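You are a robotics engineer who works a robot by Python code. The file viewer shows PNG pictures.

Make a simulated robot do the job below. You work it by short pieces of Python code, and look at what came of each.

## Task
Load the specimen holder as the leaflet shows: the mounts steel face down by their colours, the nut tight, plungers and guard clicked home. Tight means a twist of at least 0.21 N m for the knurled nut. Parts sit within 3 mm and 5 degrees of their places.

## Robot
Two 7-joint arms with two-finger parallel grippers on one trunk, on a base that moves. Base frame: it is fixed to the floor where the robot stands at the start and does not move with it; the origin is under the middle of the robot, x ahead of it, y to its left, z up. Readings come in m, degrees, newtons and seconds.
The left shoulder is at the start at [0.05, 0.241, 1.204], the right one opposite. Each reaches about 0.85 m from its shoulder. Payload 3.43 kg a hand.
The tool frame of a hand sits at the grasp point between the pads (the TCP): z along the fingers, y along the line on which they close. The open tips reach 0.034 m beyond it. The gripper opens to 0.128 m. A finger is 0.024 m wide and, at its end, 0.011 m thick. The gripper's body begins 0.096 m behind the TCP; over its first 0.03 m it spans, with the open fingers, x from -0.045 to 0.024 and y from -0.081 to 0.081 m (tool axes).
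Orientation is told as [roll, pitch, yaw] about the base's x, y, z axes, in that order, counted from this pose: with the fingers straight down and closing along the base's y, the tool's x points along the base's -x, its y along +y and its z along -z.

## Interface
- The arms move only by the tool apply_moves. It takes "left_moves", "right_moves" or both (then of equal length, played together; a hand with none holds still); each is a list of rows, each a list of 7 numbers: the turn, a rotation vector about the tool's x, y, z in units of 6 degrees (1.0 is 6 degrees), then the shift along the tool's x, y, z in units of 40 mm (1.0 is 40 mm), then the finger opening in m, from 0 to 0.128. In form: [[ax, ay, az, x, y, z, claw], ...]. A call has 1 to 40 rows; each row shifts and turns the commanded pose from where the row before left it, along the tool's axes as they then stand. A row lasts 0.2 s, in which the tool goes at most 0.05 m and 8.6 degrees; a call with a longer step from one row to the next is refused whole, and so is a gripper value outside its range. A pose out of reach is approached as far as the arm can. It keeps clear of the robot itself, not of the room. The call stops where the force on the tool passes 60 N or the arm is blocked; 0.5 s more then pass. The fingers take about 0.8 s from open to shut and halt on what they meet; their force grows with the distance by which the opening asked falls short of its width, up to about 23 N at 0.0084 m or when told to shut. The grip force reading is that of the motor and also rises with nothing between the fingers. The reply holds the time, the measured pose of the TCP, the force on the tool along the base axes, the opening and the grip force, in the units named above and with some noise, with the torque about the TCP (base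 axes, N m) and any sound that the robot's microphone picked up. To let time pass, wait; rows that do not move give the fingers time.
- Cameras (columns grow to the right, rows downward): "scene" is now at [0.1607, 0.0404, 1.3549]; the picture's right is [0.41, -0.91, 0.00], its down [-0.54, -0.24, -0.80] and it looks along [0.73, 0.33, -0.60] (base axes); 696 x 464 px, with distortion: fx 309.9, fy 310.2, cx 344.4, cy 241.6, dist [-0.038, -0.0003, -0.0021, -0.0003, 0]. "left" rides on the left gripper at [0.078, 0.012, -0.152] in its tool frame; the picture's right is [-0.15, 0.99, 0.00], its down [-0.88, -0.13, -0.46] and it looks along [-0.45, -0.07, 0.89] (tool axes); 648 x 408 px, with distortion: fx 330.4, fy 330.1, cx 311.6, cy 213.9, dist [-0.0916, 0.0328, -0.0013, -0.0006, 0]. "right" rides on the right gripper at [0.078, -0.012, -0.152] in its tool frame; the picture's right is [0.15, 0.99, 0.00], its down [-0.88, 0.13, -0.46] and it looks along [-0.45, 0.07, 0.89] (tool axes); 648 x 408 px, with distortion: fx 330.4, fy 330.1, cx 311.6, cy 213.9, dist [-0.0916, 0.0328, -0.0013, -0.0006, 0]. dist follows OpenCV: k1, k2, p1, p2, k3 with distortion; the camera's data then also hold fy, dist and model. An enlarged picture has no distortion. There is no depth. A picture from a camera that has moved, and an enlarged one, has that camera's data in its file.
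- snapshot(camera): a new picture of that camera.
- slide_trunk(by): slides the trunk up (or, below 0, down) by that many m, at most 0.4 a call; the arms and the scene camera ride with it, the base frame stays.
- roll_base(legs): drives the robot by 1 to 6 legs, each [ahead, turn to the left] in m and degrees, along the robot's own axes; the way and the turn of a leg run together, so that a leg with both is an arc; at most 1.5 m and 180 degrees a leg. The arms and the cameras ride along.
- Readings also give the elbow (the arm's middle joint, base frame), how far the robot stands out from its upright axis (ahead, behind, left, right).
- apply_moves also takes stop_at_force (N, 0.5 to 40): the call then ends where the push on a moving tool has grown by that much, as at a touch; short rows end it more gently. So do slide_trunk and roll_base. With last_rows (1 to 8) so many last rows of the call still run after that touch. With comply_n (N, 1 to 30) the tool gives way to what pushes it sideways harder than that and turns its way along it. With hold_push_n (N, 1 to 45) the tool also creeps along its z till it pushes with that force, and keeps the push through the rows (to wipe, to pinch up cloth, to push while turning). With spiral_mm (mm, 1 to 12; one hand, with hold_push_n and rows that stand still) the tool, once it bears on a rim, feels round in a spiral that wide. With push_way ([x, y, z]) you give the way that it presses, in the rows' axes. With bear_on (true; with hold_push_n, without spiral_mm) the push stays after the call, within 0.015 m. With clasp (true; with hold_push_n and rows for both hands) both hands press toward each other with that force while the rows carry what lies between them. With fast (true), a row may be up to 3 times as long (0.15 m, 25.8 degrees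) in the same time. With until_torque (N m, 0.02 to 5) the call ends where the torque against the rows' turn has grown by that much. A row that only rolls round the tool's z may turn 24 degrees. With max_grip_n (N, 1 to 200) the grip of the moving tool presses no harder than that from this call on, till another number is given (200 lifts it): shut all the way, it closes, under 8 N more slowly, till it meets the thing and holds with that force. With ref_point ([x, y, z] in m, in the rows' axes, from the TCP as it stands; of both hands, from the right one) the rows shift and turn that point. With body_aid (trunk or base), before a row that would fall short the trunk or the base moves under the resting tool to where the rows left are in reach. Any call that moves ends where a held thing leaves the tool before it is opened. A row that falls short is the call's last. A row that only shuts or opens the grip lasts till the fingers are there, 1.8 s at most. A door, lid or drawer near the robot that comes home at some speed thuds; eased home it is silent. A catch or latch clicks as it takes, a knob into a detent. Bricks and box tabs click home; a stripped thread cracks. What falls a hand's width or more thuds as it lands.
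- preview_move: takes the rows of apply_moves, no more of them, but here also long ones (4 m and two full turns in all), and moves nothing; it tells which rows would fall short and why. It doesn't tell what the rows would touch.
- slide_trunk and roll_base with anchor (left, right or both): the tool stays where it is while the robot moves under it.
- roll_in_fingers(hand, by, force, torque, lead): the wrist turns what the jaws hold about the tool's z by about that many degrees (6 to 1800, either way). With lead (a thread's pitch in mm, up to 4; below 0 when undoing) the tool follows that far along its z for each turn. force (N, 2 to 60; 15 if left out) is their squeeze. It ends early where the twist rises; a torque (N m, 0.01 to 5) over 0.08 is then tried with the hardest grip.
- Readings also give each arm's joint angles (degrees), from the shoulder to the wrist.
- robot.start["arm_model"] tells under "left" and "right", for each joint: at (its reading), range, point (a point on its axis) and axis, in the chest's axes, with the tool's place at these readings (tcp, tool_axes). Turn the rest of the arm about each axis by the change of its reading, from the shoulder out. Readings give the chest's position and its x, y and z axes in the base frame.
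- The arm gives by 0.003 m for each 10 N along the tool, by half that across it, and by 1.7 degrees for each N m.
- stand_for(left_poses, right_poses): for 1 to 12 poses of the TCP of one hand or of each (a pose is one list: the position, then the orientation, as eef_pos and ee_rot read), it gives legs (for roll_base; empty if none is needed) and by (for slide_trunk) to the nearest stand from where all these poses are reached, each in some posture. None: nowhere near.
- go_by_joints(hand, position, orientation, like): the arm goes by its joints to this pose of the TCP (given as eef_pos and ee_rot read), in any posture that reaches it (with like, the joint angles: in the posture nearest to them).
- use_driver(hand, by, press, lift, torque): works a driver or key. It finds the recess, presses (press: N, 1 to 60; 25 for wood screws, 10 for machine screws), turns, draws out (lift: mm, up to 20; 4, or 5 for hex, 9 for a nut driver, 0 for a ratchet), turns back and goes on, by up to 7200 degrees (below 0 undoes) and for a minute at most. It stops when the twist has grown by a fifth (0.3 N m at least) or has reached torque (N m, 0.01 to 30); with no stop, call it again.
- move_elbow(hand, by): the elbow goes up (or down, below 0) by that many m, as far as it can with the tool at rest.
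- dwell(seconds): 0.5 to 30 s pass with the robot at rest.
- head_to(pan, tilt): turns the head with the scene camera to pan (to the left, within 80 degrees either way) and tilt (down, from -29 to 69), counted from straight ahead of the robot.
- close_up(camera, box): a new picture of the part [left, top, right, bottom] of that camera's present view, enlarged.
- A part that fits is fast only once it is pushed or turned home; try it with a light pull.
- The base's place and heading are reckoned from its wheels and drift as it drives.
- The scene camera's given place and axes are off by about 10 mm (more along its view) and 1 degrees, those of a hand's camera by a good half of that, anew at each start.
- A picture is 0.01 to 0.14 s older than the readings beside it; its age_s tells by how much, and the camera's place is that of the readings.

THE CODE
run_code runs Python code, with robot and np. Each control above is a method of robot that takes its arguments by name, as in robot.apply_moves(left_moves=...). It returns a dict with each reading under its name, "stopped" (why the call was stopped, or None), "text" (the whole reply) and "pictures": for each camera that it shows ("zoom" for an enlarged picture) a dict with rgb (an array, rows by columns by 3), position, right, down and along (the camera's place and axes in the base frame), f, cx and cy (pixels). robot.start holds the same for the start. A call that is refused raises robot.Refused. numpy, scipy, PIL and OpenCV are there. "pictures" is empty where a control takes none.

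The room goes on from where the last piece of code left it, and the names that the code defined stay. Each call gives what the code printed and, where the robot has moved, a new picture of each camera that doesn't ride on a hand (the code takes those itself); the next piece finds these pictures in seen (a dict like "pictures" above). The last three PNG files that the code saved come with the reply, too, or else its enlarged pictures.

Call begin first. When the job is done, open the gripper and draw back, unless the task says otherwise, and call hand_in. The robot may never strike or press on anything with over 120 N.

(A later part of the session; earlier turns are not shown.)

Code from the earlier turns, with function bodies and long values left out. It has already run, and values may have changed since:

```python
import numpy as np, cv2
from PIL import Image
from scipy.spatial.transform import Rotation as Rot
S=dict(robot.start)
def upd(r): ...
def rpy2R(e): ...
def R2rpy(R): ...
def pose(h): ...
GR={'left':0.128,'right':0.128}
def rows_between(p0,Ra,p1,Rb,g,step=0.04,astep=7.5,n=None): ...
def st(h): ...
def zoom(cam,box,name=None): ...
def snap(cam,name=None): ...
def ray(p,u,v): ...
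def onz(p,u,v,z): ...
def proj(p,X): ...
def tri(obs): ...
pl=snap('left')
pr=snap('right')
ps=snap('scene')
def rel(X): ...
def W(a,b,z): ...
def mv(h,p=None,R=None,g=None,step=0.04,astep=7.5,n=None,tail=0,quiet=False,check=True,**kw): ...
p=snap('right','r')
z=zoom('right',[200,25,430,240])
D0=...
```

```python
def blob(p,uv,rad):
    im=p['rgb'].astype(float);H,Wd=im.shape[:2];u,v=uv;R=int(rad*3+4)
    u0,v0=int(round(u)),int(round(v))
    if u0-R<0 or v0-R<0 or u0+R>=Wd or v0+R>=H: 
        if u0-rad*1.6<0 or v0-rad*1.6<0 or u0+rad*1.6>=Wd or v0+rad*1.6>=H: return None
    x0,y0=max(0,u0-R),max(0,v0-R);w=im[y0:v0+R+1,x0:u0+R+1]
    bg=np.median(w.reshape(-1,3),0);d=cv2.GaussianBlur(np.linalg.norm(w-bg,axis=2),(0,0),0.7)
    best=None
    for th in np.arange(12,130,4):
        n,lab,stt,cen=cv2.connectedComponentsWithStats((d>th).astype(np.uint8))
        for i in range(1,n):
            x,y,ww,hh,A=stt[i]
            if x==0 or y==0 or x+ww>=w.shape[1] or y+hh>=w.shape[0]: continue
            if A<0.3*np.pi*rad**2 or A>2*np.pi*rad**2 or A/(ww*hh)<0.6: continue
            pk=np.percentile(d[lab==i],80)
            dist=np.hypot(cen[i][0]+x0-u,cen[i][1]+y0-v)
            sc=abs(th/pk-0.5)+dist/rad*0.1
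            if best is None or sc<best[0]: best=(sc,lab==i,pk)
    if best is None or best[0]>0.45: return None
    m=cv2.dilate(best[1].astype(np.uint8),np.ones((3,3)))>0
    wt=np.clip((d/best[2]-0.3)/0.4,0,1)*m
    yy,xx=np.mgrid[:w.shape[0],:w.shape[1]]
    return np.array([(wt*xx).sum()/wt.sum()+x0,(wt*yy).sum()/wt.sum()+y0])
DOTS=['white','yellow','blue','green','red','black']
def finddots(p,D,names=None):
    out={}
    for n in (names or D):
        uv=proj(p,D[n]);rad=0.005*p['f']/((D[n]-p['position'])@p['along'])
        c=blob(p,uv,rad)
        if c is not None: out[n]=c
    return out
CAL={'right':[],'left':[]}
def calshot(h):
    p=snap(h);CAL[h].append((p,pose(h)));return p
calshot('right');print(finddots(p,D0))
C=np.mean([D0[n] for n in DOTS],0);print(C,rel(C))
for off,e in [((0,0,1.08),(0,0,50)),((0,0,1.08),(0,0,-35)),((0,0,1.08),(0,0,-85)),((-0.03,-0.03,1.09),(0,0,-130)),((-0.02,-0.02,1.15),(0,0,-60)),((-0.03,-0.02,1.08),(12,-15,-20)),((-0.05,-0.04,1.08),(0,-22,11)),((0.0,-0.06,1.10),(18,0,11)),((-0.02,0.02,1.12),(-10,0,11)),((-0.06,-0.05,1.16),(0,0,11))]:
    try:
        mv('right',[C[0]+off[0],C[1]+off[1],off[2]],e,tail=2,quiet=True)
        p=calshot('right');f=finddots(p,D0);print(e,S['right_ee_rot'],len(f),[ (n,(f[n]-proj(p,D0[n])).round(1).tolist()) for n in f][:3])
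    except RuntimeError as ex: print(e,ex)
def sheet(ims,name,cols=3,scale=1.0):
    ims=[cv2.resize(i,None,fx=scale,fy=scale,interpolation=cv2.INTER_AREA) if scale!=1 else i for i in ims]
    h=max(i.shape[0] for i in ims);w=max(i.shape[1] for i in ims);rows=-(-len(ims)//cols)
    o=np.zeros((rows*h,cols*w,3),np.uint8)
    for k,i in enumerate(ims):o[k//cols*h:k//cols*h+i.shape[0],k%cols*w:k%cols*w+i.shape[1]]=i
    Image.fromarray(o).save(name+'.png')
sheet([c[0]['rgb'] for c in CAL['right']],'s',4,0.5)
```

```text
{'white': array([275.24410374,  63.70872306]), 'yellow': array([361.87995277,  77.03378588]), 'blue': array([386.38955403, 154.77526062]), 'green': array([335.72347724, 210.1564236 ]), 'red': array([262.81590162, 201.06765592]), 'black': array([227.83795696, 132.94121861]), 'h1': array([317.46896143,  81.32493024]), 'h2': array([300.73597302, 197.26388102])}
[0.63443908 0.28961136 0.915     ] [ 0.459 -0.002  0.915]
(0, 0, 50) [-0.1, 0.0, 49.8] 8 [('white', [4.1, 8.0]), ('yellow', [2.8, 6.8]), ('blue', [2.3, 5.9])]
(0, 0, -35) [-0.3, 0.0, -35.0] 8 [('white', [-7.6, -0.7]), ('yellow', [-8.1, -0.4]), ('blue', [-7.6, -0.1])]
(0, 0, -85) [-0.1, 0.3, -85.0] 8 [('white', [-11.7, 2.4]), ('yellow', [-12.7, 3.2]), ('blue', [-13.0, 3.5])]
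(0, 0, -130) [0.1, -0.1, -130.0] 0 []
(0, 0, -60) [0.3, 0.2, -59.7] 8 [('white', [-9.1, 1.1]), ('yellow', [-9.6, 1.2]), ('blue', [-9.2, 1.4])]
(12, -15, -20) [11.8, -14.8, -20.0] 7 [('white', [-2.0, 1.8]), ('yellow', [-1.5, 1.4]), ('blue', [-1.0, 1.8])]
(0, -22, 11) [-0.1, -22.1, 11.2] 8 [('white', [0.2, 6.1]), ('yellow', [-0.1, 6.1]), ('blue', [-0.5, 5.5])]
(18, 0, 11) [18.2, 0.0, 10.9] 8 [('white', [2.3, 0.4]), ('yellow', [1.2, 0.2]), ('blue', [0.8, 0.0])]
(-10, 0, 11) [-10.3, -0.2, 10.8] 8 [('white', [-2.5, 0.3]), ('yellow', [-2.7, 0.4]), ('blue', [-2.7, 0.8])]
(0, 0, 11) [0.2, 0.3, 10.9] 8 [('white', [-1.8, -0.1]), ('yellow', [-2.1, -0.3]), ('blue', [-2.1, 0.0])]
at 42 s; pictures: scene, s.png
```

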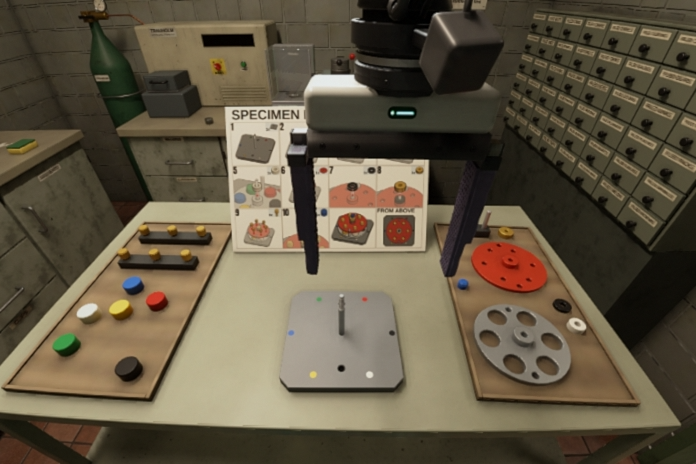

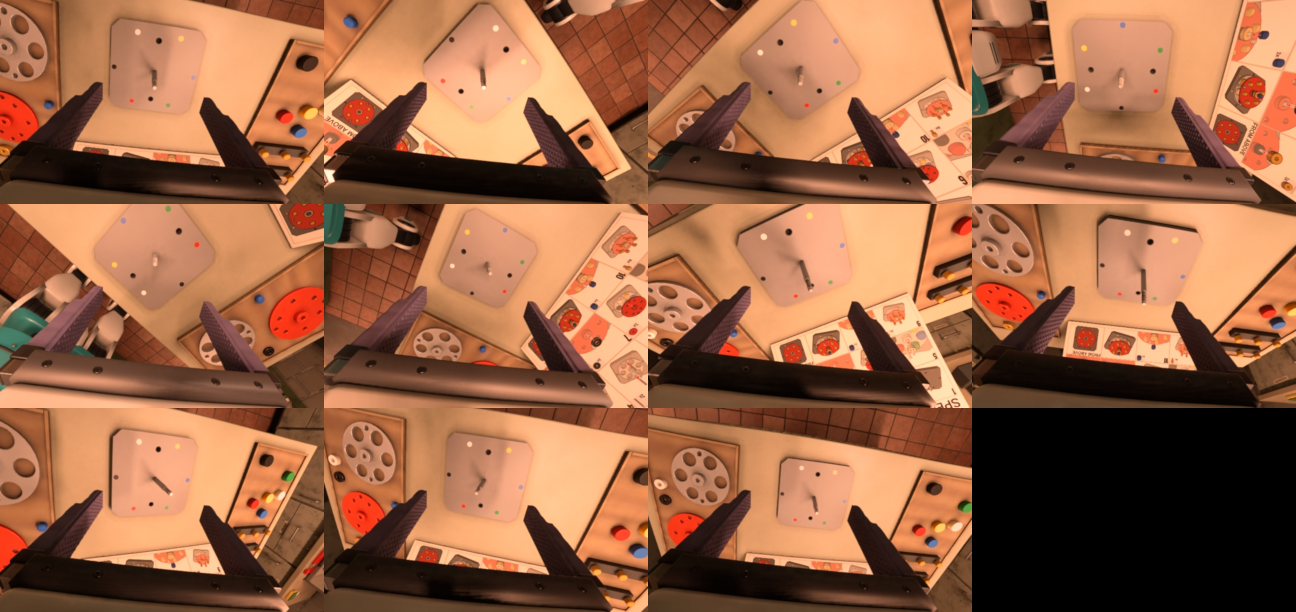

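```python
from scipy.optimize import least_squares
CORR={'right':np.zeros(6),'left':np.zeros(6),'scene':np.zeros(6)}
def corr(p,c):
    q=dict(p);Rc=np.c_[p['right'],p['down'],p['along']]
    U,_,Vt=np.linalg.svd(Rc);Rc=U@Vt
    q['position']=np.array(p['position'])+Rc@c[3:6]
    Rn=Rc@Rot.from_rotvec(c[:3]).as_matrix()
    q['right'],q['down'],q['along']=Rn.T
    return q
NAMES=DOTS+['h1','h2']
def calib(h,D,fixD=False):
    obs=[finddots(corr(p,CORR[h]),D,DOTS) for p,_ in CAL[h]]
    def unpack(x): return x[:6],({n:np.r_[x[7+2*i:9+2*i],x[6]] for i,n in enumerate(DOTS)} if not fixD else D)
    def res(x):
        c,DD=unpack(x);o=[]
        for (p,_),f in zip(CAL[h],obs):
            q=corr(p,c)
            for n in f:o+=list(proj(q,DD[n])-f[n])
        return np.array(o+list(c[3:]/0.02))
    x0=np.r_[CORR[h],D['white'][2],np.concatenate([D[n][:2] for n in DOTS])] if not fixD else CORR[h].copy()
    s=least_squares(res,x0,loss='soft_l1',x_scale=0.001)
    c,DD=unpack(s.x);CORR[h]=c
    cov=np.linalg.inv(s.jac.T@s.jac)*np.var(s.fun)
    print(h,'rot deg',np.degrees(c[:3]).round(2),'t mm',(c[3:]*1e3).round(1),'rms px',s.fun.std().round(2),'sd',(np.sqrt(np.diag(cov))[:7]*1e3).round(2))
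    for (p,_),f in zip(CAL[h],obs):
        q=corr(p,c)
        if f:print(len(f),np.mean([proj(q,DD[n])-f[n] for n in f],0).round(2),np.std([proj(q,DD[n])-f[n] for n in f],0).round(2))
    return DD
D1=calib('right',D0);D1=calib('right',D1)
C=np.mean([D1[n] for n in DOTS],0);print(C)
for n in DOTS:d=D1[n]-C;print(n,D1[n].round(4),np.hypot(*d[:2]).round(4),np.degrees(np.arctan2(d[1],d[0])).round(2))
for p,(tp,tR) in CAL['right']:
    print((tR.T@(p['position']-tp)*1e3).round(1),(tR.T@p['along']).round(4),(tR.T@p['right']).round(4))
```

```text
right rot deg [-0.31  1.24 -1.3 ] t mm [ -0.5  -4.4 -13.7] rms px 0.48 sd [2.31 2.19 3.74 0.84 0.97 1.37 0.5 ]
6 [0.3  0.74] [0.16 0.09]
6 [-0.02 -1.16] [0.07 0.1 ]
6 [ 0.79 -0.53] [0.15 0.19]
6 [-0.38  0.28] [0.18 0.22]
6 [-0.03 -0.3 ] [0.17 0.11]
6 [-0.48  0.26] [0.13 0.35]
6 [-0.26  0.06] [0.06 0.24]
6 [0.04 0.12] [0.16 0.11]
6 [0.59 0.  ] [0.1  0.14]
6 [-0.38  0.26] [0.03 0.06]
right rot deg [-0.23  1.13 -0.83] t mm [  0.   -3.8 -14.7] rms px 0.59 sd [2.88 2.61 4.38 1.03 1.22 1.45 0.57]
6 [0.39 0.93] [0.18 0.11]
6 [-0.12 -0.68] [0.1  0.11]
6 [ 0.65 -0.72] [0.16 0.23]
6 [-0.9  -0.03] [0.19 0.15]
5 [1.51 0.14] [0.1  0.09]
6 [-0.5  -0.64] [0.19 0.17]
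6 [-0.68  0.28] [0.16 0.31]
6 [-0.39  0.03] [0.06 0.18]
6 [0.09 0.31] [0.16 0.06]
6 [0.61 0.12] [0.1  0.14]
6 [-0.07  0.22] [0.06 0.04]
[0.62599016 0.2924628  0.9226009 ]
white [0.5656 0.2364 0.9226] 0.0824 -137.13
yellow [0.5471 0.3166 0.9226] 0.0825 162.97
blue [0.6075 0.3728 0.9226] 0.0824 102.98
green [0.6865 0.3486 0.9226] 0.0826 42.84
red [0.7048 0.2683 0.9226] 0.0824 -17.04
black [0.6444 0.2121 0.9226] 0.0825 -77.08
[  77.7  -12.6 -152.4] [-0.4481  0.0645  0.8917] [0.1481 0.989  0.003 ]
[  77.   -11.8 -153.9] [-0.4513  0.0686  0.8897] [ 0.1458  0.9894 -0.0022]
[  77.6  -12.9 -152.2] [-0.4511  0.0674  0.89  ] [ 0.1451  0.9894 -0.0013]
[  77.9  -12.6 -152.7] [-0.4511  0.0683  0.8898] [ 0.1459  0.9893 -0.0019]
[  76.2  -13.5 -152.5] [-0.4501  0.0653  0.8907] [0.1464 0.9892 0.0015]
[  77.2  -10.8 -153.5] [-0.45    0.0658  0.8906] [1.459e-01 9.893e-01 7.000e-04]
[  78.   -11.  -153.6] [-0.4508  0.0688  0.89  ] [ 0.1492  0.9888 -0.001 ]
[  76.9  -11.5 -154.2] [-0.452   0.0681  0.8895] [ 0.1461  0.9893 -0.0016]
[  79.   -11.1 -152.8] [-0.449   0.0666  0.891 ] [ 1.461e-01  9.893e-01 -2.000e-04]
[  77.8  -12.2 -153.5] [-0.4498  0.0658  0.8907] [1.451e-01 9.895e-01 2.000e-04]
[  78.1  -12.1 -152.6] [-0.452   0.0658  0.8896] [1.459e-01 9.893e-01 9.000e-04]
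at 42 s; pictures: none, as the robot has not moved
```

```python
for i in range(6):
    r=robot.snapshot(camera='right');p=r['pictures']['right']
    if i==0:print(r.keys())
    f=finddots(corr(p,CORR['right']),D1,DOTS)
    r=upd(robot.dwell(seconds=0.5))
    print(p['position'],p['along'],p['right'],np.mean(list(f.values()),0).round(2),S['right_eef_pos'],S['right_ee_rot'],S['chest position'],S['robot x, y, heading'])
```

```text
dict_keys(['stopped', 'text', 'taken', 'pictures'])
[0.5008 0.2119 1.3136] [ 0.4262  0.1522 -0.8917] [-0.3303  0.9439  0.0033] [331.17 176.41] [0.5744, 0.2393, 1.1603] [0.3, 0.4, 10.8] [0.1862, 0.199, 1.2039] [0.1845, 0.1987, 11.7]
[0.5019 0.2124 1.3129] [ 0.4233  0.1496 -0.8935] [-0.3293  0.9442  0.0021] [331.22 176.64] [0.5744, 0.2394, 1.1603] [0.2, 0.4, 10.8] [0.1862, 0.199, 1.2039] [0.1845, 0.1987, 11.7]
[0.5018 0.2125 1.3129] [ 0.4233  0.1496 -0.8935] [-0.3294  0.9442  0.002 ] [331.15 176.65] [0.5744, 0.2394, 1.1603] [0.1, 0.3, 10.8] [0.1862, 0.199, 1.2039] [0.1845, 0.1987, 11.7]
[0.5018 0.2125 1.3129] [ 0.4234  0.1496 -0.8935] [-0.3295  0.9441  0.0019] [331.15 176.63] [0.5744, 0.2394, 1.1603] [0.1, 0.3, 10.8] [0.1862, 0.199, 1.2039] [0.1845, 0.1987, 11.7]
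[0.5018 0.2125 1.3129] [ 0.4234  0.1496 -0.8934] [-0.3294  0.9442  0.0019] [331.16 176.62] [0.5744, 0.2394, 1.1603] [0.2, 0.3, 10.8] [0.1862, 0.199, 1.2039] [0.1845, 0.1987, 11.7]
[0.5018 0.2124 1.3129] [ 0.4234  0.1497 -0.8934] [-0.3294  0.9442  0.002 ] [331.16 176.6 ] [0.5744, 0.2394, 1.1603] [0.2, 0.3, 10.8] [0.1862, 0.199, 1.2039] [0.1845, 0.1987, 11.7]
at 45 s; pictures: scene
```

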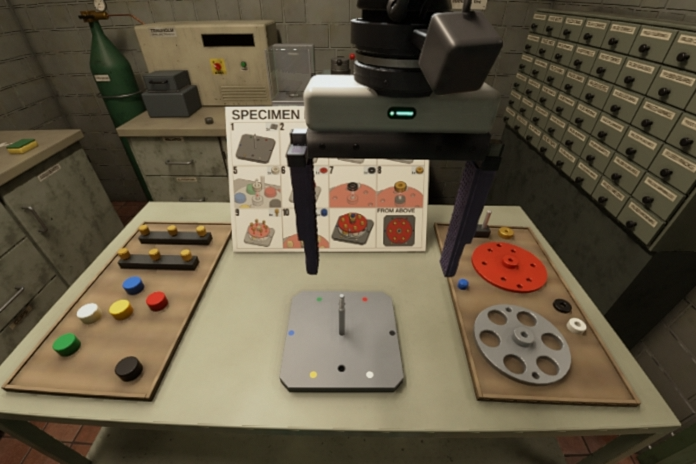

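```python
def settle(t=0.5): upd(robot.dwell(seconds=t))
CAL['right']=[]
calshot('right')
for off,e in [((-0.02,0.0,1.08),(0,0,50)),((0,0,1.08),(0,0,11)),((0,0,1.03),(0,0,11)),((-0.01,0,1.03),(0,0,-35)),((0,0,1.03),(0,0,-80)),((0,0,1.04),(0,0,-125)),((0.0,0.0,1.05),(0,0,-168)),((0.0,0.0,1.12),(0,0,-168)),((0,0,1.12),(0,0,-110)),((-0.02,-0.02,1.15),(0,0,-60)),((-0.03,-0.02,1.08),(12,-15,-20)),((-0.05,-0.04,1.08),(0,-25,11)),((0.0,-0.06,1.10),(22,0,11)),((-0.02,0.02,1.12),(-12,0,11)),((-0.0,-0.03,1.1),(0,12,11))]:
    try:
        mv('right',[C[0]+off[0],C[1]+off[1],off[2]],e,quiet=True);settle(0.8)
        p=calshot('right');tp,tR=pose('right')
        print(e,S['right_ee_rot'],(tR.T@(p['position']-tp)*1e3).round(1),(tR.T@p['along']).round(4),(tR.T@p['right']).round(4))
    except RuntimeError as ex: print(e,ex)
D1=calib('right',D1)
C=np.mean([D1[n] for n in DOTS],0);print(C)
```

```text
(0, 0, 50) [-0.3, 0.2, 50.3] [  78.1   -9.9 -152.6] [-0.451   0.068   0.8899] [ 0.1452  0.9894 -0.0021]
(0, 0, 11) [0.1, 0.1, 11.1] [  77.4  -12.9 -152.7] [-0.4515  0.0661  0.8898] [1.450e-01 9.895e-01 2.000e-04]
(0, 0, 11) [0.1, 0.1, 11.1] [  78.1  -10.7 -151.9] [-0.4514  0.0639  0.8901] [0.143  0.9897 0.0016]
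(0, 0, -35) [0.0, -0.1, -35.2] [  77.2  -10.8 -152.3] [-0.4502  0.0661  0.8905] [1.459e-01 9.893e-01 4.000e-04]
(0, 0, -80) [0.3, -0.1, -80.2] [  76.2   -9.8 -153.2] [-0.4507  0.0665  0.8902] [ 1.453e-01  9.895e-01 -4.000e-04]
(0, 0, -125) [-0.4, 0.0, -125.1] [  79.2  -10.5 -151.1] [-0.4504  0.0672  0.8904] [1.483e-01 9.889e-01 4.000e-04]
(0, 0, -168) [0.0, 0.0, -167.8] [  78.   -10.8 -152.5] [-0.4514  0.0657  0.8899] [0.146  0.9893 0.001 ]
(0, 0, -168) [-0.1, 0.2, -168.2] [  77.3  -11.8 -153.4] [-0.4526  0.067   0.8892] [ 1.450e-01  9.894e-01 -7.000e-04]
(0, 0, -110) [0.0, -0.2, -110.2] [  78.2  -12.7 -153.6] [-0.4479  0.0669  0.8916] [ 1.466e-01  9.892e-01 -4.000e-04]
(0, 0, -60) [0.1, 0.2, -59.9] [  76.3  -12.8 -153.4] [-0.4519  0.068   0.8894] [ 0.1466  0.9892 -0.0012]
(12, -15, -20) [12.1, -15.1, -19.9] [  78.4  -13.2 -153.6] [-0.4517  0.0652  0.8898] [1.434e-01 9.897e-01 5.000e-04]
(0, -25, 11) [-0.3, -24.8, 11.2] [  77.4  -12.8 -152.8] [-0.4497  0.0663  0.8907] [0.1482 0.989  0.0011]
(22, 0, 11) [22.2, -0.3, 11.0] [  77.6  -10.6 -153.3] [-0.4505  0.0642  0.8904] [1.430e-01 9.897e-01 9.000e-04]
(-12, 0, 11) [-12.2, 0.0, 10.8] [  77.6  -12.1 -153.5] [-0.4506  0.0654  0.8903] [0.1476 0.989  0.002 ]
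(0, 12, 11) [0.1, 12.0, 11.0] [  77.6   -9.5 -153.3] [-0.4505  0.0656  0.8904] [0.1481 0.989  0.0021]
right rot deg [0.04 1.03 0.24] t mm [ -1.   -3.1 -14.4] rms px 0.64 sd [1.91 2.16 3.7  0.65 0.7  1.26 0.58]
6 [0.44 0.48] [0.16 0.21]
6 [-0.26 -0.53] [0.07 0.21]
6 [0.43 0.44] [0.09 0.08]
6 [0.8  0.38] [0.25 0.16]
6 [-0.28 -0.23] [0.08 0.2 ]
6 [-0.35 -1.22] [0.2  0.21]
6 [-0.52  0.8 ] [0.16 0.15]
6 [0.93 0.27] [0.34 0.21]
6 [ 0.26 -0.69] [0.1 0.2]
6 [-0.05  0.09] [0.14 0.18]
6 [ 0.18 -0.84] [0.1  0.06]
6 [0.02 0.26] [0.15 0.08]
6 [-0.67 -0.63] [0.28 0.23]
6 [0.41 0.52] [0.16 0.11]
6 [-0.11  0.05] [0.17 0.23]
6 [-1.96  0.34] [0.21 0.06]
[0.62644375 0.29211907 0.91871047]
at 80 s; pictures: scene
```

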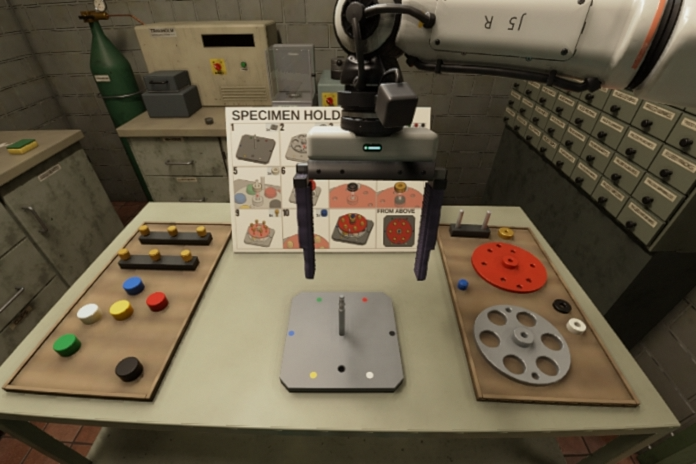

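```python
NOM={'right':(np.array([0.078,-0.012,-0.152]),np.c_[[0.146,0.9893,0],[-0.881,0.130,-0.4555],[-0.4507,0.0665,0.8902]]),
     'left':(np.array([0.078,0.012,-0.152]),np.c_[[-0.146,0.9893,0],[-0.881,-0.130,-0.4555],[-0.4507,-0.0665,0.8902]])}
def fromtcp(h,p,tp,tR):
    q=dict(p);t,Rn=NOM[h];q['position']=tp+tR@t;q['right'],q['down'],q['along']=(tR@Rn).T;return q
CALg=list(CAL['right']);cg=CORR['right'].copy()
CAL['right']=[(fromtcp('right',p,*t),t) for p,t in CALg]
D2=calib('right',D1);print(np.mean([D2[n] for n in DOTS],0))
```

```text
right rot deg [-0.18  0.62 -0.79] t mm [  3.2  -3.9 -12.2] rms px 0.82 sd [2.29 2.7  4.46 0.84 0.87 1.7  0.8 ]
6 [-0.03  0.1 ] [0.12 0.05]
6 [ 2.01 -0.5 ] [0.09 0.13]
6 [-0.67  0.51] [0.08 0.12]
6 [0.78 0.04] [0.27 0.22]
6 [-0.3   0.13] [0.14 0.09]
6 [0.32 0.59] [0.11 0.25]
6 [-0.25 -1.29] [0.28 0.12]
6 [0.41 0.47] [0.22 0.25]
6 [0.14 0.23] [0.15 0.1 ]
6 [-0.67 -2.12] [0.35 0.33]
6 [0.54 0.2 ] [0.07 0.12]
6 [-0.93 -0.61] [0.31 0.29]
6 [-1.14 -0.18] [0.3  0.07]
6 [1.82 0.13] [0.26 0.1 ]
6 [-0.53  0.06] [0.18 0.25]
6 [-0.17  0.87] [0.08 0.14]
[0.62616731 0.29258037 0.92031679]
at 80 s; pictures: none, as the robot has not moved
```

```python
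CAL['right']=CALg;CORR['right']=cg
RD=0.0824
ang0=np.degrees(np.angle(np.mean([np.exp(1j*(np.arctan2(*(D1[n]-C)[[1,0]])+np.radians(60*i))) for i,n in enumerate(DOTS)])))
print(ang0,[np.hypot(*(D1[n]-C)[:2]).round(5) for n in DOTS])
def model(c,yaw):  # yaw: heading of the plate (toward far hole)
    D={n:np.array(c)+RD*np.array([np.cos(np.radians(yaw-150-60*i)),np.sin(np.radians(yaw-150-60*i)),0]) for i,n in enumerate(DOTS)}
    return D
PY=ang0+150;print('plate yaw',PY)
def pnp(q,D,f=None,w=None):
    f=f or finddots(q,D,DOTS)
    def res(c):
        qq=corr(q,c);return np.concatenate([proj(qq,D[n])-f[n] for n in f]+[c[:3]/np.radians(0.15)*0.1])
    s=least_squares(res,np.zeros(6),x_scale=0.001)
    return corr(q,s.x),s.fun[:-3].std(),len(f)
def raw(h,rows,**kw):
    return upd(robot.apply_moves(**{h+'_moves':[[float(x) for x in r] for r in rows]},**kw))
mv('right',[C[0],C[1],1.04],[0,0,11],quiet=True);settle()
DM=model(C,PY)
def probe(tag):
    p=snap('right');q,e,n=pnp(corr(p,CORR['right']),DM)
    pt=q['position']+0.21*q['along'];pg=corr(p,CORR['right']);pt2=pg['position']+0.21*pg['along']
    print(tag,'vis',((pt-C)*1e3).round(2),'given',((pt2-C)*1e3).round(2),'tcp',((np.array(S['right_eef_pos'])-C)*1e3).round(1),S['right_ee_rot'],round(e,2),n)
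probe('0')
for d in [(0,0,0),(0,0,0),(1,0,0),(1,0,0),(-2,0,0),(0,1,0),(0,1,0),(0,-2,0),(0,0,10),(0,0,-10),(20,0,0),(-20,0,0),(0,0.3,0),(0,0.3,0)]:
    raw('right',[[0,0,0,*(np.array(d)/40),0.128]]);settle();probe(str(d))
```

```text
-138.1202667530949 [np.float64(0.08328), np.float64(0.08323), np.float64(0.08325), np.float64(0.08338), np.float64(0.08316), np.float64(0.08325)]
plate yaw 11.87973324690509
0 vis [ 7.08  5.99 94.96] given [ 6.64  5.56 98.07] tcp [  0.7  -0.  121.7] [-0.1, 0.4, 11.5] 0.08 6
(0, 0, 0) vis [ 7.12  5.9  94.95] given [ 6.66  5.53 98.03] tcp [ 7.000e-01 -1.000e-01  1.216e+02] [-0.1, 0.4, 11.5] 0.08 6
(0, 0, 0) vis [ 7.09  5.93 94.97] given [ 6.68  5.53 98.03] tcp [  0.7  -0.  121.7] [-0.1, 0.4, 11.5] 0.08 6
(1, 0, 0) vis [ 5.97  5.83 93.96] given [ 5.33  5.12 97.42] tcp [  0.7  -0.8 120.8] [-0.1, 0.4, 11.5] 0.05 6
(1, 0, 0) vis [ 5.05  5.64 93.99] given [ 3.95  5.23 97.64] tcp [ -1.4  -0.7 120.8] [-0.1, 0.4, 11.5] 0.06 6
(-2, 0, 0) vis [ 7.    5.97 93.86] given [ 8.17  6.13 97.88] tcp [  0.7  -0.2 120.2] [-0.1, 0.4, 11.5] 0.07 6
(0, 1, 0) vis [ 6.86  7.   93.94] given [ 6.58  5.98 97.37] tcp [  0.6   0.4 119.9] [-0.1, 0.4, 11.5] 0.07 6
(0, 1, 0) vis [ 6.58  8.37 93.88] given [ 4.75  7.64 97.85] tcp [  0.7   2.7 121.4] [-0.1, 0.4, 11.5] 0.07 6
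(0, -2, 0) vis [ 7.05  6.41 93.97] given [ 8.09  5.54 97.66] tcp [-1.000e-01  1.000e-01  1.208e+02] [-0.1, 0.4, 11.4] 0.06 6
(0, 0, 10) vis [ 6.78  6.63 84.44] given [ 5.59  5.23 88.89] tcp [ -0.3   0.6 109.7] [-0.1, 0.4, 11.5] 0.06 6
(0, 0, -10) vis [ 6.79  6.24 93.88] given [ 7.35  6.7  97.65] tcp [  0.5  -0.  120.8] [-0.1, 0.4, 11.4] 0.06 6
(20, 0, 0) vis [-12.48   2.4   93.03] given [-12.79   2.44  98.78] tcp [-18.1  -2.8 120.1] [-0.1, 0.4, 11.0] 0.12 6
(-20, 0, 0) vis [ 7.28  6.69 93.98] given [ 6.8   6.76 98.23] tcp [  1.4   0.7 120.3] [-0.2, 0.3, 11.1] 0.07 6
(0, 0.3, 0) vis [ 7.33  6.61 94.1 ] given [ 6.92  6.78 98.35] tcp [  1.5   0.6 120.4] [-0.2, 0.3, 11.1] 0.06 6
(0, 0.3, 0) vis [ 7.06  7.7  94.04] given [ 6.7   8.18 97.53] tcp [-1.000e-01  2.000e+00  1.203e+02] [-0.2, 0.3, 11.1] 0.07 6
at 95 s; pictures: scene
```

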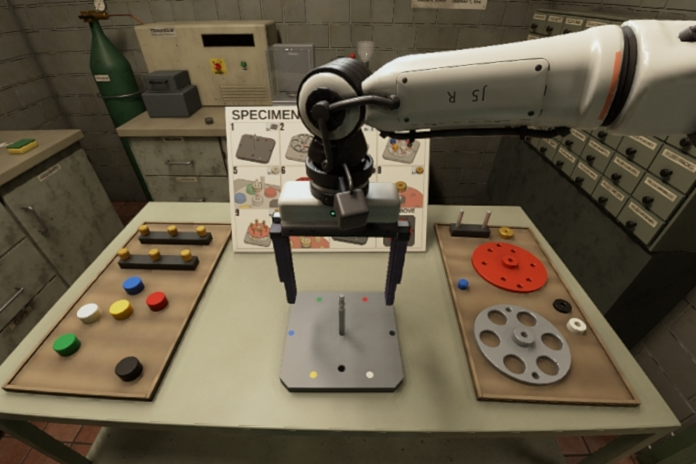

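```python
CMD={h:pose(h) for h in('left','right')};NAV={'left':1,'right':1};BLEND=True
def resetcmd(*hs):
    for h in hs or('left','right'): CMD[h]=pose(h);NAV[h]=1
def extra(r):
    return [l for l in r['text'].split('\n') if not any(l.startswith(x) for x in('clock','left_','right_','trunk tr','robot x','stands','chest','head pan','left joints allow','right joints allow'))]
def dorows(h,rows,quiet=False,check=False,**kw):
    rows=[[float(x) for x in r] for r in rows]
    if check:
        t=robot.preview_move(**{h+'_moves':rows[:40]})['text']
        if not t.startswith('every row is in reach'): raise RuntimeError('PREVIEW: '+t)
    r=upd(robot.apply_moves(**{h+'_moves':rows},**kw));GR[h]=rows[-1][6]
    p,R=CMD[h];p=p.copy()
    for w in rows:
        p=p+R@np.array(w[3:6])*0.04;R=R@Rot.from_rotvec(np.radians(np.array(w[:3])*6)).as_matrix()
    ex=extra(r);mp,mR=pose(h)
    dr=Rot.from_matrix(mR@R.T).as_rotvec()
    if r['stopped'] or any(k in kw for k in('hold_push_n','comply_n','ref_point','body_aid')) or any('out of reach' in e for e in ex): resetcmd(h)
    elif np.linalg.norm(S[h+'_contact_force'])>4: CMD[h]=(p,R)
    elif np.linalg.norm(mp-p)>0.005 or np.linalg.norm(dr)>0.025:
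        print('  !! tracking lost',(mp-p).round(4),np.degrees(dr).round(1));resetcmd(h)
    else:
        moved=any(np.abs(w[:6]).max()>1e-6 for w in np.array(rows))
        if BLEND and moved:
            NAV[h]=min(NAV[h]+1,12);k=1/NAV[h]
            p=p+k*(mp-p);R=Rot.from_rotvec(k*dr).as_matrix()@R
        CMD[h]=(p,R)
    if ex: print('  >>',ex)
    if not quiet: st(h)
    return r
def mv(h,p=None,R=None,g=None,step=0.04,astep=7.5,n=None,tail=0,quiet=False,check=True,**kw):
    p0,Ra=CMD[h]
    p=p0 if p is None else np.array(p,float)
    R=Ra if R is None else np.array(R,float)
    if R.shape==(3,): R=rpy2R(R)
    g=GR[h] if g is None else g
    rows=rows_between(p0,Ra,p,R,g,step,astep,n)+[[0,0,0,0,0,0,g]]*tail
    return dorows(h,rows,quiet,check,**kw)
def by(h,d,**kw): return mv(h,CMD[h][0]+np.array(d,float),**kw)
def runcal(h,lst):
    global BLEND
    BLEND=False;CAL[h]=[];errs=[]
    for off,e in lst:
        try:
            mv(h,[C[0]+off[0],C[1]+off[1],off[2]],e,quiet=True);settle(0.5)
            p=snap(h);CAL[h].append((fromtcp(h,p,*CMD[h]),CMD[h]))
            mp,mR=pose(h);errs.append(np.r_[(mp-CMD[h][0])*1e3,np.degrees(Rot.from_matrix(mR@CMD[h][1].T).as_rotvec())])
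        except RuntimeError as ex: print(e,ex)
    BLEND=True
    print(np.array(errs).round(2));print('mean',np.mean(errs,0).round(2));return np.mean(errs,0)
np.set_printoptions(suppress=True,linewidth=160)
LST=[((-0.02,0.0,1.08),(0,0,50)),((0,0,1.08),(0,0,11)),((0,0,1.03),(0,0,11)),((-0.01,0,1.03),(0,0,-35)),((0,0,1.03),(0,0,-80)),((0,0,1.04),(0,0,-125)),((0.0,0.0,1.05),(0,0,-168)),((0.0,0.0,1.15),(0,0,-168)),((0,0,1.12),(0,0,-110)),((-0.02,-0.02,1.17),(0,0,-60)),((-0.03,-0.02,1.08),(12,-15,-20)),((-0.05,-0.04,1.08),(0,-25,11)),((0.0,-0.06,1.10),(22,0,11)),((-0.02,0.02,1.12),(-12,0,11)),((-0.0,-0.03,1.1),(0,12,11)),((0.03,-0.06,1.08),(0,0,11)),((-0.07,0.03,1.08),(0,0,11))]
eR=runcal('right',LST)
D2=calib('right',D1);C2=np.mean([D2[n] for n in DOTS],0);print(C2,[np.hypot(*(D2[n]-C2)[:2]).round(5) for n in DOTS])
```

```text
[[ 0.46  0.18  1.7  -0.13 -0.15  0.  ]
 [ 1.26 -0.12  0.6   0.    0.    0.  ]
 [ 0.96 -0.02 -0.9   0.    0.    0.1 ]
 [ 0.46 -0.92  0.1   0.02 -0.14  0.  ]
 [ 1.16 -1.72  0.7  -0.13  0.18  0.3 ]
 [ 0.06 -0.12  0.5  -0.09 -0.3   0.2 ]
 [ 0.36  0.38  1.    0.12 -0.08  0.2 ]
 [ 1.56  0.18  0.3   0.12 -0.08  0.2 ]
 [ 1.86  0.88  0.2   0.06 -0.13 -0.1 ]
 [ 0.86 -1.12 -1.    0.17  0.1  -0.  ]
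 [-0.44 -1.72  2.2   0.24 -0.19 -0.22]
 [-0.14 -0.82 -1.2   0.06 -0.29 -0.2 ]
 [ 0.36 -1.12  1.8   0.31 -0.04 -0.2 ]
 [-0.54  0.28  0.9   0.02 -0.1   0.2 ]
 [-1.24 -0.22 -0.5   0.    0.   -0.1 ]
 [ 1.16 -0.52  0.4   0.18  0.14 -0.  ]
 [ 1.06  0.68  0.4   0.31 -0.04 -0.2 ]]
mean [ 0.54 -0.34  0.42  0.07 -0.07  0.01]
right rot deg [-0.1   0.88 -0.29] t mm [  0.7  -3.7 -10.4] rms px 0.37 sd [0.97 1.1  1.36 0.35 0.35 0.46 0.27]
6 [-0.22  0.04] [0.05 0.03]
6 [ 0.5  -0.28] [0.08 0.1 ]
6 [ 0.4  -0.62] [0.09 0.13]
6 [-0.53 -0.14] [0.07 0.12]
6 [-0.08  0.46] [0.41 0.44]
6 [0.28 0.18] [0.17 0.05]
6 [-0.25  0.05] [0.24 0.18]
6 [ 0.01 -0.41] [0.17 0.16]
6 [ 0.4 -0.2] [0.06 0.07]
6 [-0.19 -0.05] [0.12 0.08]
6 [-0.35 -0.52] [0.27 0.43]
6 [-0.33  0.22] [0.26 0.26]
6 [0.05 0.39] [0.18 0.2 ]
6 [-0.1   0.16] [0.3  0.25]
6 [ 0.11 -0.08] [0.15 0.15]
6 [0.02 0.52] [0.2  0.19]
5 [0.33 0.37] [0.19 0.16]
[0.6255992  0.29245776 0.92006325] [np.float64(0.08171), np.float64(0.08176), np.float64(0.08177), np.float64(0.08171), np.float64(0.08169), np.float64(0.08179)]
at 127 s; pictures: scene
```

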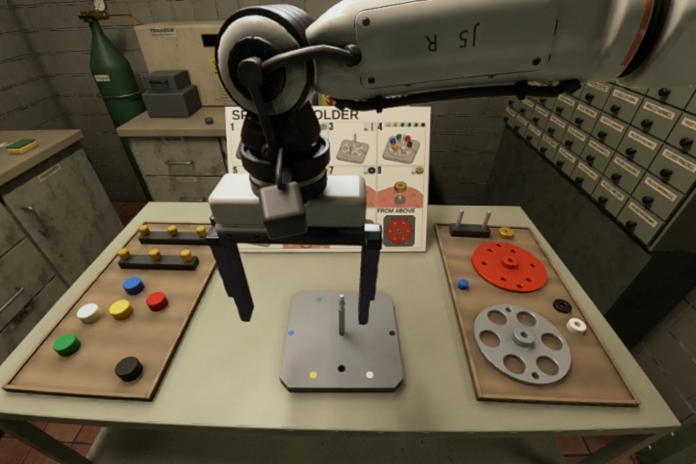

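```python
CMD['right']=(CMD['right'][0]+eR[:3]/1e3,Rot.from_rotvec(np.radians(eR[3:])).as_matrix()@CMD['right'][1]);NAV['right']=12
C=C2+eR[:3]/1e3;RD=0.08175
PY=np.degrees(np.angle(np.mean([np.exp(1j*(np.arctan2(*(D2[n]-C2)[[1,0]])+np.radians(60*i))) for i,n in enumerate(DOTS)])))+150
print(C,PY);DM=model(C,PY)
mv('right',W(0.38,-0.1,1.12),[0,0,11.7],quiet=True)
mv('right',W(0.36,-0.33,1.12),[0,0,11.7])
resetcmd('left')
mv('left',W(0.36,0.2,1.15),[0,0,11.7]);print(S['left_joint angles'])
r=mv('left',W(0.42,0.03,1.1),[0,0,11.7]);print(r['text'])
p=snap('left','l')
```

```text
[0.6261378  0.29211516 0.92048678] 12.322512743253014
right pos [0.6054, -0.0529, 1.1176] rot [0.5, -0.1, 12.1] F [0.1, -0.5, -0.8] M [-0.01, -0.02, 0.01] w 0.1279 gf 0.0 stop None t 130.3
left pos [0.4979, 0.4677, 1.1491] rot [0.2, 0.2, 11.5] F [-0.2, 0.1, -0.9] M [-0.04, 0.01, -0.02] w 0.1281 gf 0.0 stop None t 132.0
[-26.7, 139.5, 49.5, 114.9, -46.6, 81.6, -126.3]
Traceback (most recent call last):
  File "code21", line 10, in <module>
    r=mv('left',W(0.42,0.03,1.1),[0,0,11.7]);print(r['text'])
  File "code20", line 38, in mv
    return dorows(h,rows,quiet,check,**kw)
  File "code20", line 11, in dorows
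    if not t.startswith('every row is in reach'): raise RuntimeError('PREVIEW: '+t)
                                                  ^^^^^^^^^^^^^^^^^^^^^^^^^^^^^^^^^
RuntimeError: PREVIEW: left hand would fall short: row 3, 4, 5 (row 3: joint 1, 2 at its end (1 is at the shoulder); short by 0.015 m and 0.0 degrees; another posture of the arm reaches the last pose; with body_aid the robot looks for a place from which the rows are in reach)
at 132 s; pictures: scene
```

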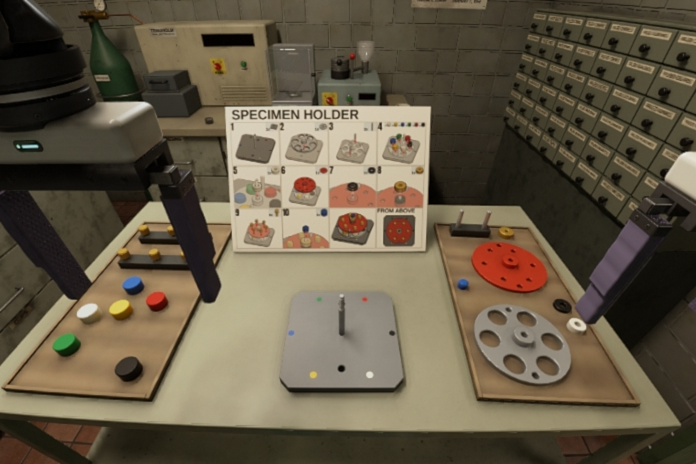

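```python
print(S['right_joint angles'])
mv('left',W(0.33,0.25,1.2),[0,0,11.7])
r=upd(robot.go_by_joints(hand='left',position=list(map(float,W(0.36,0.22,1.2))),orientation=[0,0,11.7],like=[130,35,-110,110,-50,95,-115]));print(r['text'])
resetcmd('left')
```

```text
[128.9, 71.1, -104.9, 116.4, -68.8, 103.9, -134.0]
left pos [0.4573, 0.5107, 1.2006] rot [-0.2, -0.2, 11.5] F [0.0, -0.3, -0.3] M [0.01, 0.0, -0.02] w 0.1281 gf 0.1 stop None t 132.8
clock: 138.4
left_eef_pos: [0.4926, 0.4876, 1.2009]
left_ee_rot: [0.1, 0.1, 11.7]
left_contact_force: [0.2, 0.2, -1.0]
left_moment: [-0.02, -0.02, 0.02]
left_grip_width: 0.1281
left_gripper_force: 0.0
left_joint angles: [135.6, 49.7, -100.7, 109.1, -54.1, 103.5, -119.0]
left_elbow: [0.2962, 0.6969, 1.356]
right_eef_pos: [0.6059, -0.0529, 1.1178]
right_ee_rot: [0.2, 0.0, 11.9]
right_contact_force: [0.2, 0.2, -0.5]
right_moment: [0.01, 0.02, -0.03]
right_grip_width: 0.1279
right_gripper_force: 0.1
right_joint angles: [131.1, 70.8, -107.5, 116.4, -68.4, 103.2, -134.3]
right_elbow: [0.4301, -0.2895, 1.2799]
trunk travel left (down, up): [-0.376, 0.025]
robot x, y, heading: [0.1845, 0.1987, 11.7]
stands out: [0.407, 0.28, 0.53, 0.594]
chest position: [0.1871, 0.2006, 1.2042]
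chest axes: [[0.9797, 0.2005, -0.0001], [-0.2005, 0.9797, 0.0001], [0.0001, -0.0001, 1.0]]
head pan, tilt: [0.1, 40.0]
at 138 s; pictures: scene
```

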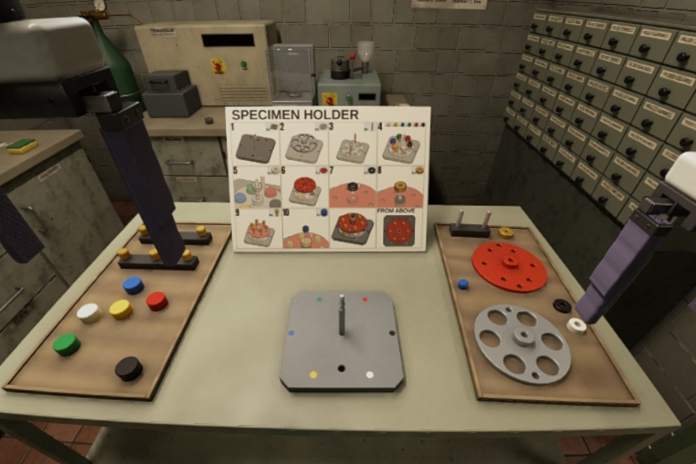

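```python
mv('left',W(0.42,0.03,1.1),[0,0,11.7])
LSTL=[((-0.02,0.0,1.08),(0,0,-27)),((0,0,1.08),(0,0,12)),((0,0,1.04),(0,0,12)),((-0.01,0,1.04),(0,0,58)),((0,0,1.04),(0,0,103)),((0,0,1.04),(0,0,148)),((0.0,0.0,1.05),(0,0,191)),((0.0,0.0,1.15),(0,0,191)),((0,0,1.12),(0,0,133)),((-0.02,0.02,1.17),(0,0,83)),((-0.03,0.02,1.08),(-12,-15,43)),((-0.05,0.02,1.08),(0,-25,12)),((-0.02,0.06,1.10),(-22,0,12)),((-0.02,-0.02,1.12),(12,0,12)),((-0.01,0.03,1.1),(0,12,12)),((0.0,0.06,1.08),(0,0,12)),((-0.06,-0.04,1.08),(0,0,12))]
eL=runcal('left',LSTL)
CORR['left']=np.zeros(6)
D3=calib('left',DM);D3=calib('left',D3);C3=np.mean([D3[n] for n in DOTS],0);print(C3,C3+eL[:3]/1e3,[np.hypot(*(D3[n]-C3)[:2]).round(5) for n in DOTS])
```

```text
left pos [0.5896, 0.3124, 1.0996] rot [-0.1, 0.0, 11.6] F [-0.4, 0.1, 1.1] M [0.0, -0.01, -0.02] w 0.1281 gf 0.1 stop None t 140.1
[[ 1.06 -1.12 -0.5  -0.05 -0.09  0.2 ]
 [ 0.96  0.28 -0.6   0.22 -0.06 -0.2 ]
 [ 1.06  0.18  1.2   0.22 -0.06 -0.2 ]
 [-0.14 -1.12 -0.   -0.02 -0.22 -0.  ]
 [ 2.06 -0.12 -0.4   0.07  0.12  0.  ]
 [ 0.36 -0.52  0.6   0.12 -0.19  0.1 ]
 [-0.14 -1.32  0.4  -0.   -0.   -0.1 ]
 [ 0.86 -0.12  1.6  -0.   -0.   -0.1 ]
 [-0.64  0.88 -0.2   0.13 -0.29  0.1 ]
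 [ 1.46  0.28  0.5   0.08 -0.21  0.2 ]
 [-0.34  0.48  1.4  -0.21 -0.06  0.15]
 [ 0.06 -0.52  0.7  -0.09 -0.02  0.16]
 [ 0.56 -0.82  0.1  -0.25 -0.26  0.1 ]
 [ 0.76  1.08 -0.5  -0.41  0.01  0.1 ]
 [ 0.96 -0.72  0.3  -0.02  0.1   0.3 ]
 [ 0.76 -0.42 -0.3   0.04 -0.2   0.2 ]
 [-1.14 -0.12  0.7   0.12 -0.08  0.1 ]]
mean [ 0.5  -0.22  0.29 -0.   -0.09  0.07]
left rot deg [-0.51  0.13  0.47] t mm [-3.5 -0.7 -4.6] rms px 0.48 sd [1.4  1.53 1.76 0.48 0.49 0.64 0.37]
6 [-0.16  0.06] [0.14 0.15]
6 [ 0.42 -0.45] [0.3  0.29]
6 [0.6  0.22] [0.38 0.4 ]
6 [0.57 0.01] [0.17 0.15]
6 [-0.3   0.27] [0.24 0.22]
6 [-0.31 -0.06] [0.08 0.06]
6 [0.04 0.01] [0.19 0.15]
6 [ 0.2  -0.39] [0.26 0.27]
6 [ 0.35 -0.44] [0.19 0.16]
6 [0.55 1.  ] [0.16 0.2 ]
5 [ 0.13 -0.66] [0.2  0.33]
6 [ 0.07 -0.01] [0.09 0.07]
6 [-0.52  0.89] [0.09 0.1 ]
6 [-0.51  0.06] [0.12 0.17]
6 [-0.17 -0.16] [0.2  0.18]
6 [-0.83  0.34] [0.28 0.22]
5 [-0.12 -0.69] [0.24 0.15]
left rot deg [-0.51  0.13  0.47] t mm [-3.5 -0.7 -4.6] rms px 0.48 sd [1.4  1.53 1.76 0.48 0.49 0.64 0.37]
6 [-0.16  0.06] [0.14 0.15]
6 [ 0.43 -0.45] [0.3  0.29]
6 [0.6  0.22] [0.38 0.4 ]
6 [0.58 0.01] [0.18 0.15]
6 [-0.3   0.27] [0.24 0.22]
6 [-0.31 -0.06] [0.08 0.06]
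6 [0.04 0.01] [0.18 0.15]
6 [ 0.2  -0.39] [0.26 0.27]
6 [ 0.35 -0.44] [0.19 0.16]
6 [0.55 1.  ] [0.16 0.2 ]
5 [ 0.13 -0.66] [0.2  0.33]
6 [ 0.07 -0.01] [0.09 0.07]
6 [-0.52  0.89] [0.09 0.1 ]
6 [-0.51  0.06] [0.12 0.17]
6 [-0.17 -0.16] [0.2  0.18]
6 [-0.82  0.34] [0.28 0.22]
5 [-0.12 -0.69] [0.24 0.15]
[0.62576885 0.29233977 0.92174127] [0.62627222 0.29212461 0.92203539] [np.float64(0.08195), np.float64(0.08198), np.float64(0.08199), np.float64(0.08195), np.float64(0.08197), np.float64(0.082)]
at 173 s; pictures: scene
```

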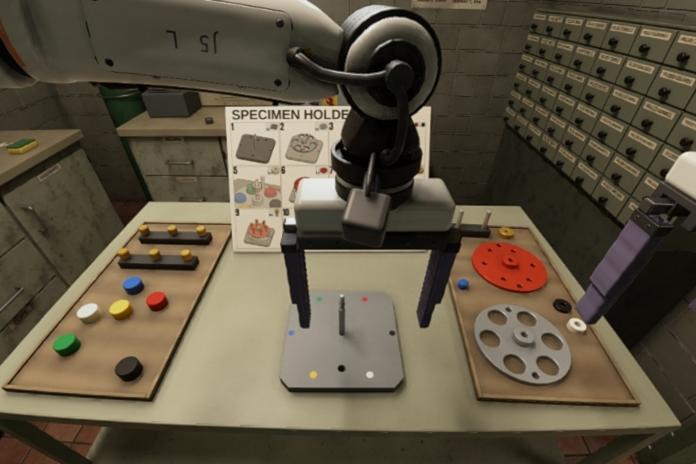

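```python
CMD['left']=(CMD['left'][0]+eL[:3]/1e3,Rot.from_rotvec(np.radians(eL[3:])).as_matrix()@CMD['left'][1]);NAV['left']=12
RD=0.082;C=np.array([0.6262,0.2921,0.921]);DM=model(C,PY)
def fix(h,p):
    if h=='scene': return corr(p,CORR['scene'])
    return corr(fromtcp(h,p,*CMD[h]),CORR[h])
def cam(h,name=None): return fix(h,snap(h,name))
LAST={}
def zc(h,X,size,name=None,ref=None):
    q=ref or cam(h);X=np.array(X,float);u,v=proj(q,X);d=(X-q['position'])@q['along']
    hh=size/2*q['f']/d;Hh,Ww=q['rgb'].shape[:2];hw=hh*Ww/Hh
    u=np.clip(u,hw,Ww-hw);v=np.clip(v,hh,Hh-hh)
    z=zoom(h,[u-hw,v-hh,u+hw,v+hh],name)
    for k in('position','right','down','along'): z[k]=q[k]
    return z
def circ(c,r,n=72,ax=None):
    t=np.linspace(0,2*np.pi,n,endpoint=False);P=np.c_[np.cos(t),np.sin(t),0*t]*r
    if ax is not None:P=P@ax.T
    return P+np.array(c)
def draw(p,items,name=None,up=2):
    im=cv2.resize(p['rgb'],None,fx=up,fy=up,interpolation=cv2.INTER_CUBIC)
    for it in items:
        uv=np.atleast_2d(proj(p,it));uv=(uv+0.5)*up-0.5
        for u,v in uv:
            if abs(u)<1e4 and abs(v)<1e4: cv2.circle(im,(int(u*16),int(v*16)),16,(0,255,255),-1,cv2.LINE_AA,4)
    if name: Image.fromarray(im).save(name+'.png')
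    return im
mv('left',C+[-0.07,0.03,0.13],[0,-25,12]);settle()
q=cam('left');zA=zc('left',C+[0,0,0.04],0.11,ref=q)
draw(zA,[circ(C+[0,0,0],0.005,24),[C+[0,0,z] for z in np.arange(0,0.121,0.01)]],'a')
```

```text
left pos [0.5563, 0.32, 1.049] rot [-0.3, -25.4, 12.2] F [0.5, 0.5, 0.0] M [0.03, -0.01, 0.0] w 0.1281 gf 0.0 stop None t 174.4
at 175 s; pictures: scene, a.png
```

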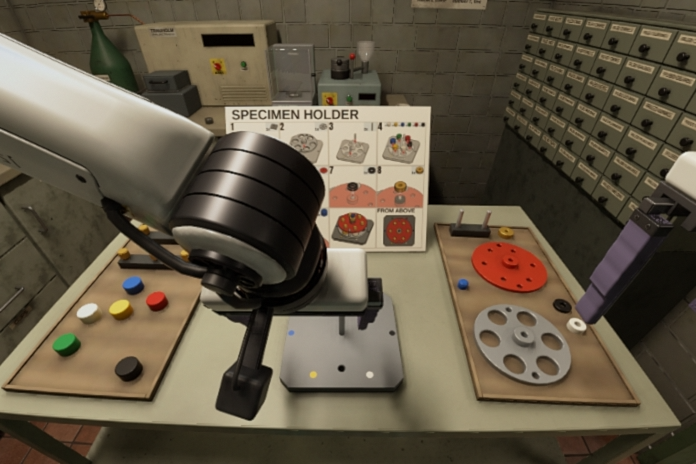

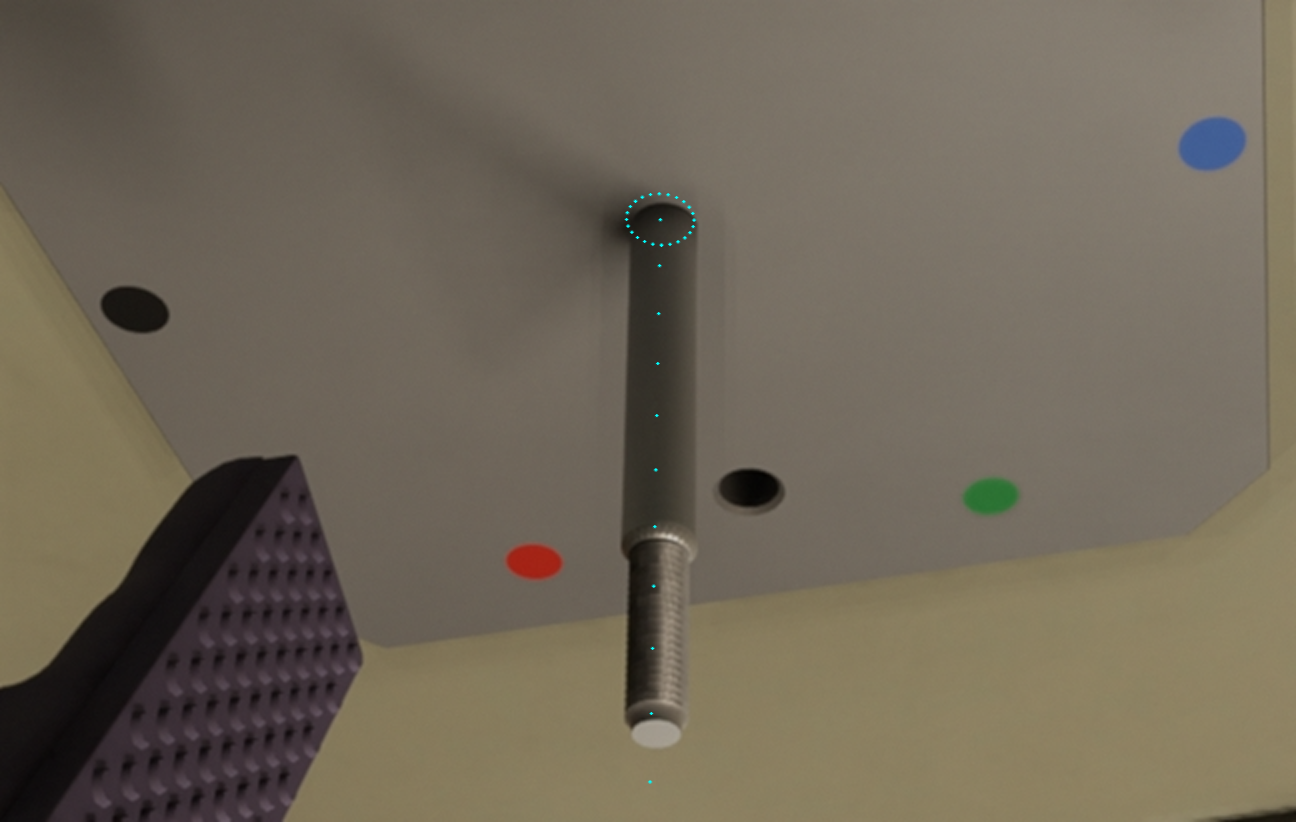

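```python
mv('left',C+[-0.05,0.05,0.16],[0,0,12],quiet=True)
mv('left',W(0.45,0.39,1.05),[0,0,12]);settle()
qa=cam('left','a');za=zc('left',W(0.46,0.39,0.92),0.2,'b',ref=qa)
mv('left',W(0.62,0.39,1.05),[0,-18,12]);settle()
qb=cam('left');zb=zc('left',W(0.67,0.39,0.93),0.15,'c',ref=qb)
```

```text
left pos [0.5458, 0.6721, 1.0502] rot [-0.1, 0.3, 12.1] F [0.1, -0.7, 0.0] M [0.02, 0.01, -0.02] w 0.1281 gf 0.1 stop None t 178.3
left pos [0.7134, 0.7052, 1.0501] rot [0.2, -17.6, 11.8] F [0.1, 0.8, -0.9] M [-0.02, 0.0, 0.03] w 0.1281 gf 0.1 stop None t 180.2
at 181 s; pictures: scene, a.png, b.png, c.png
```

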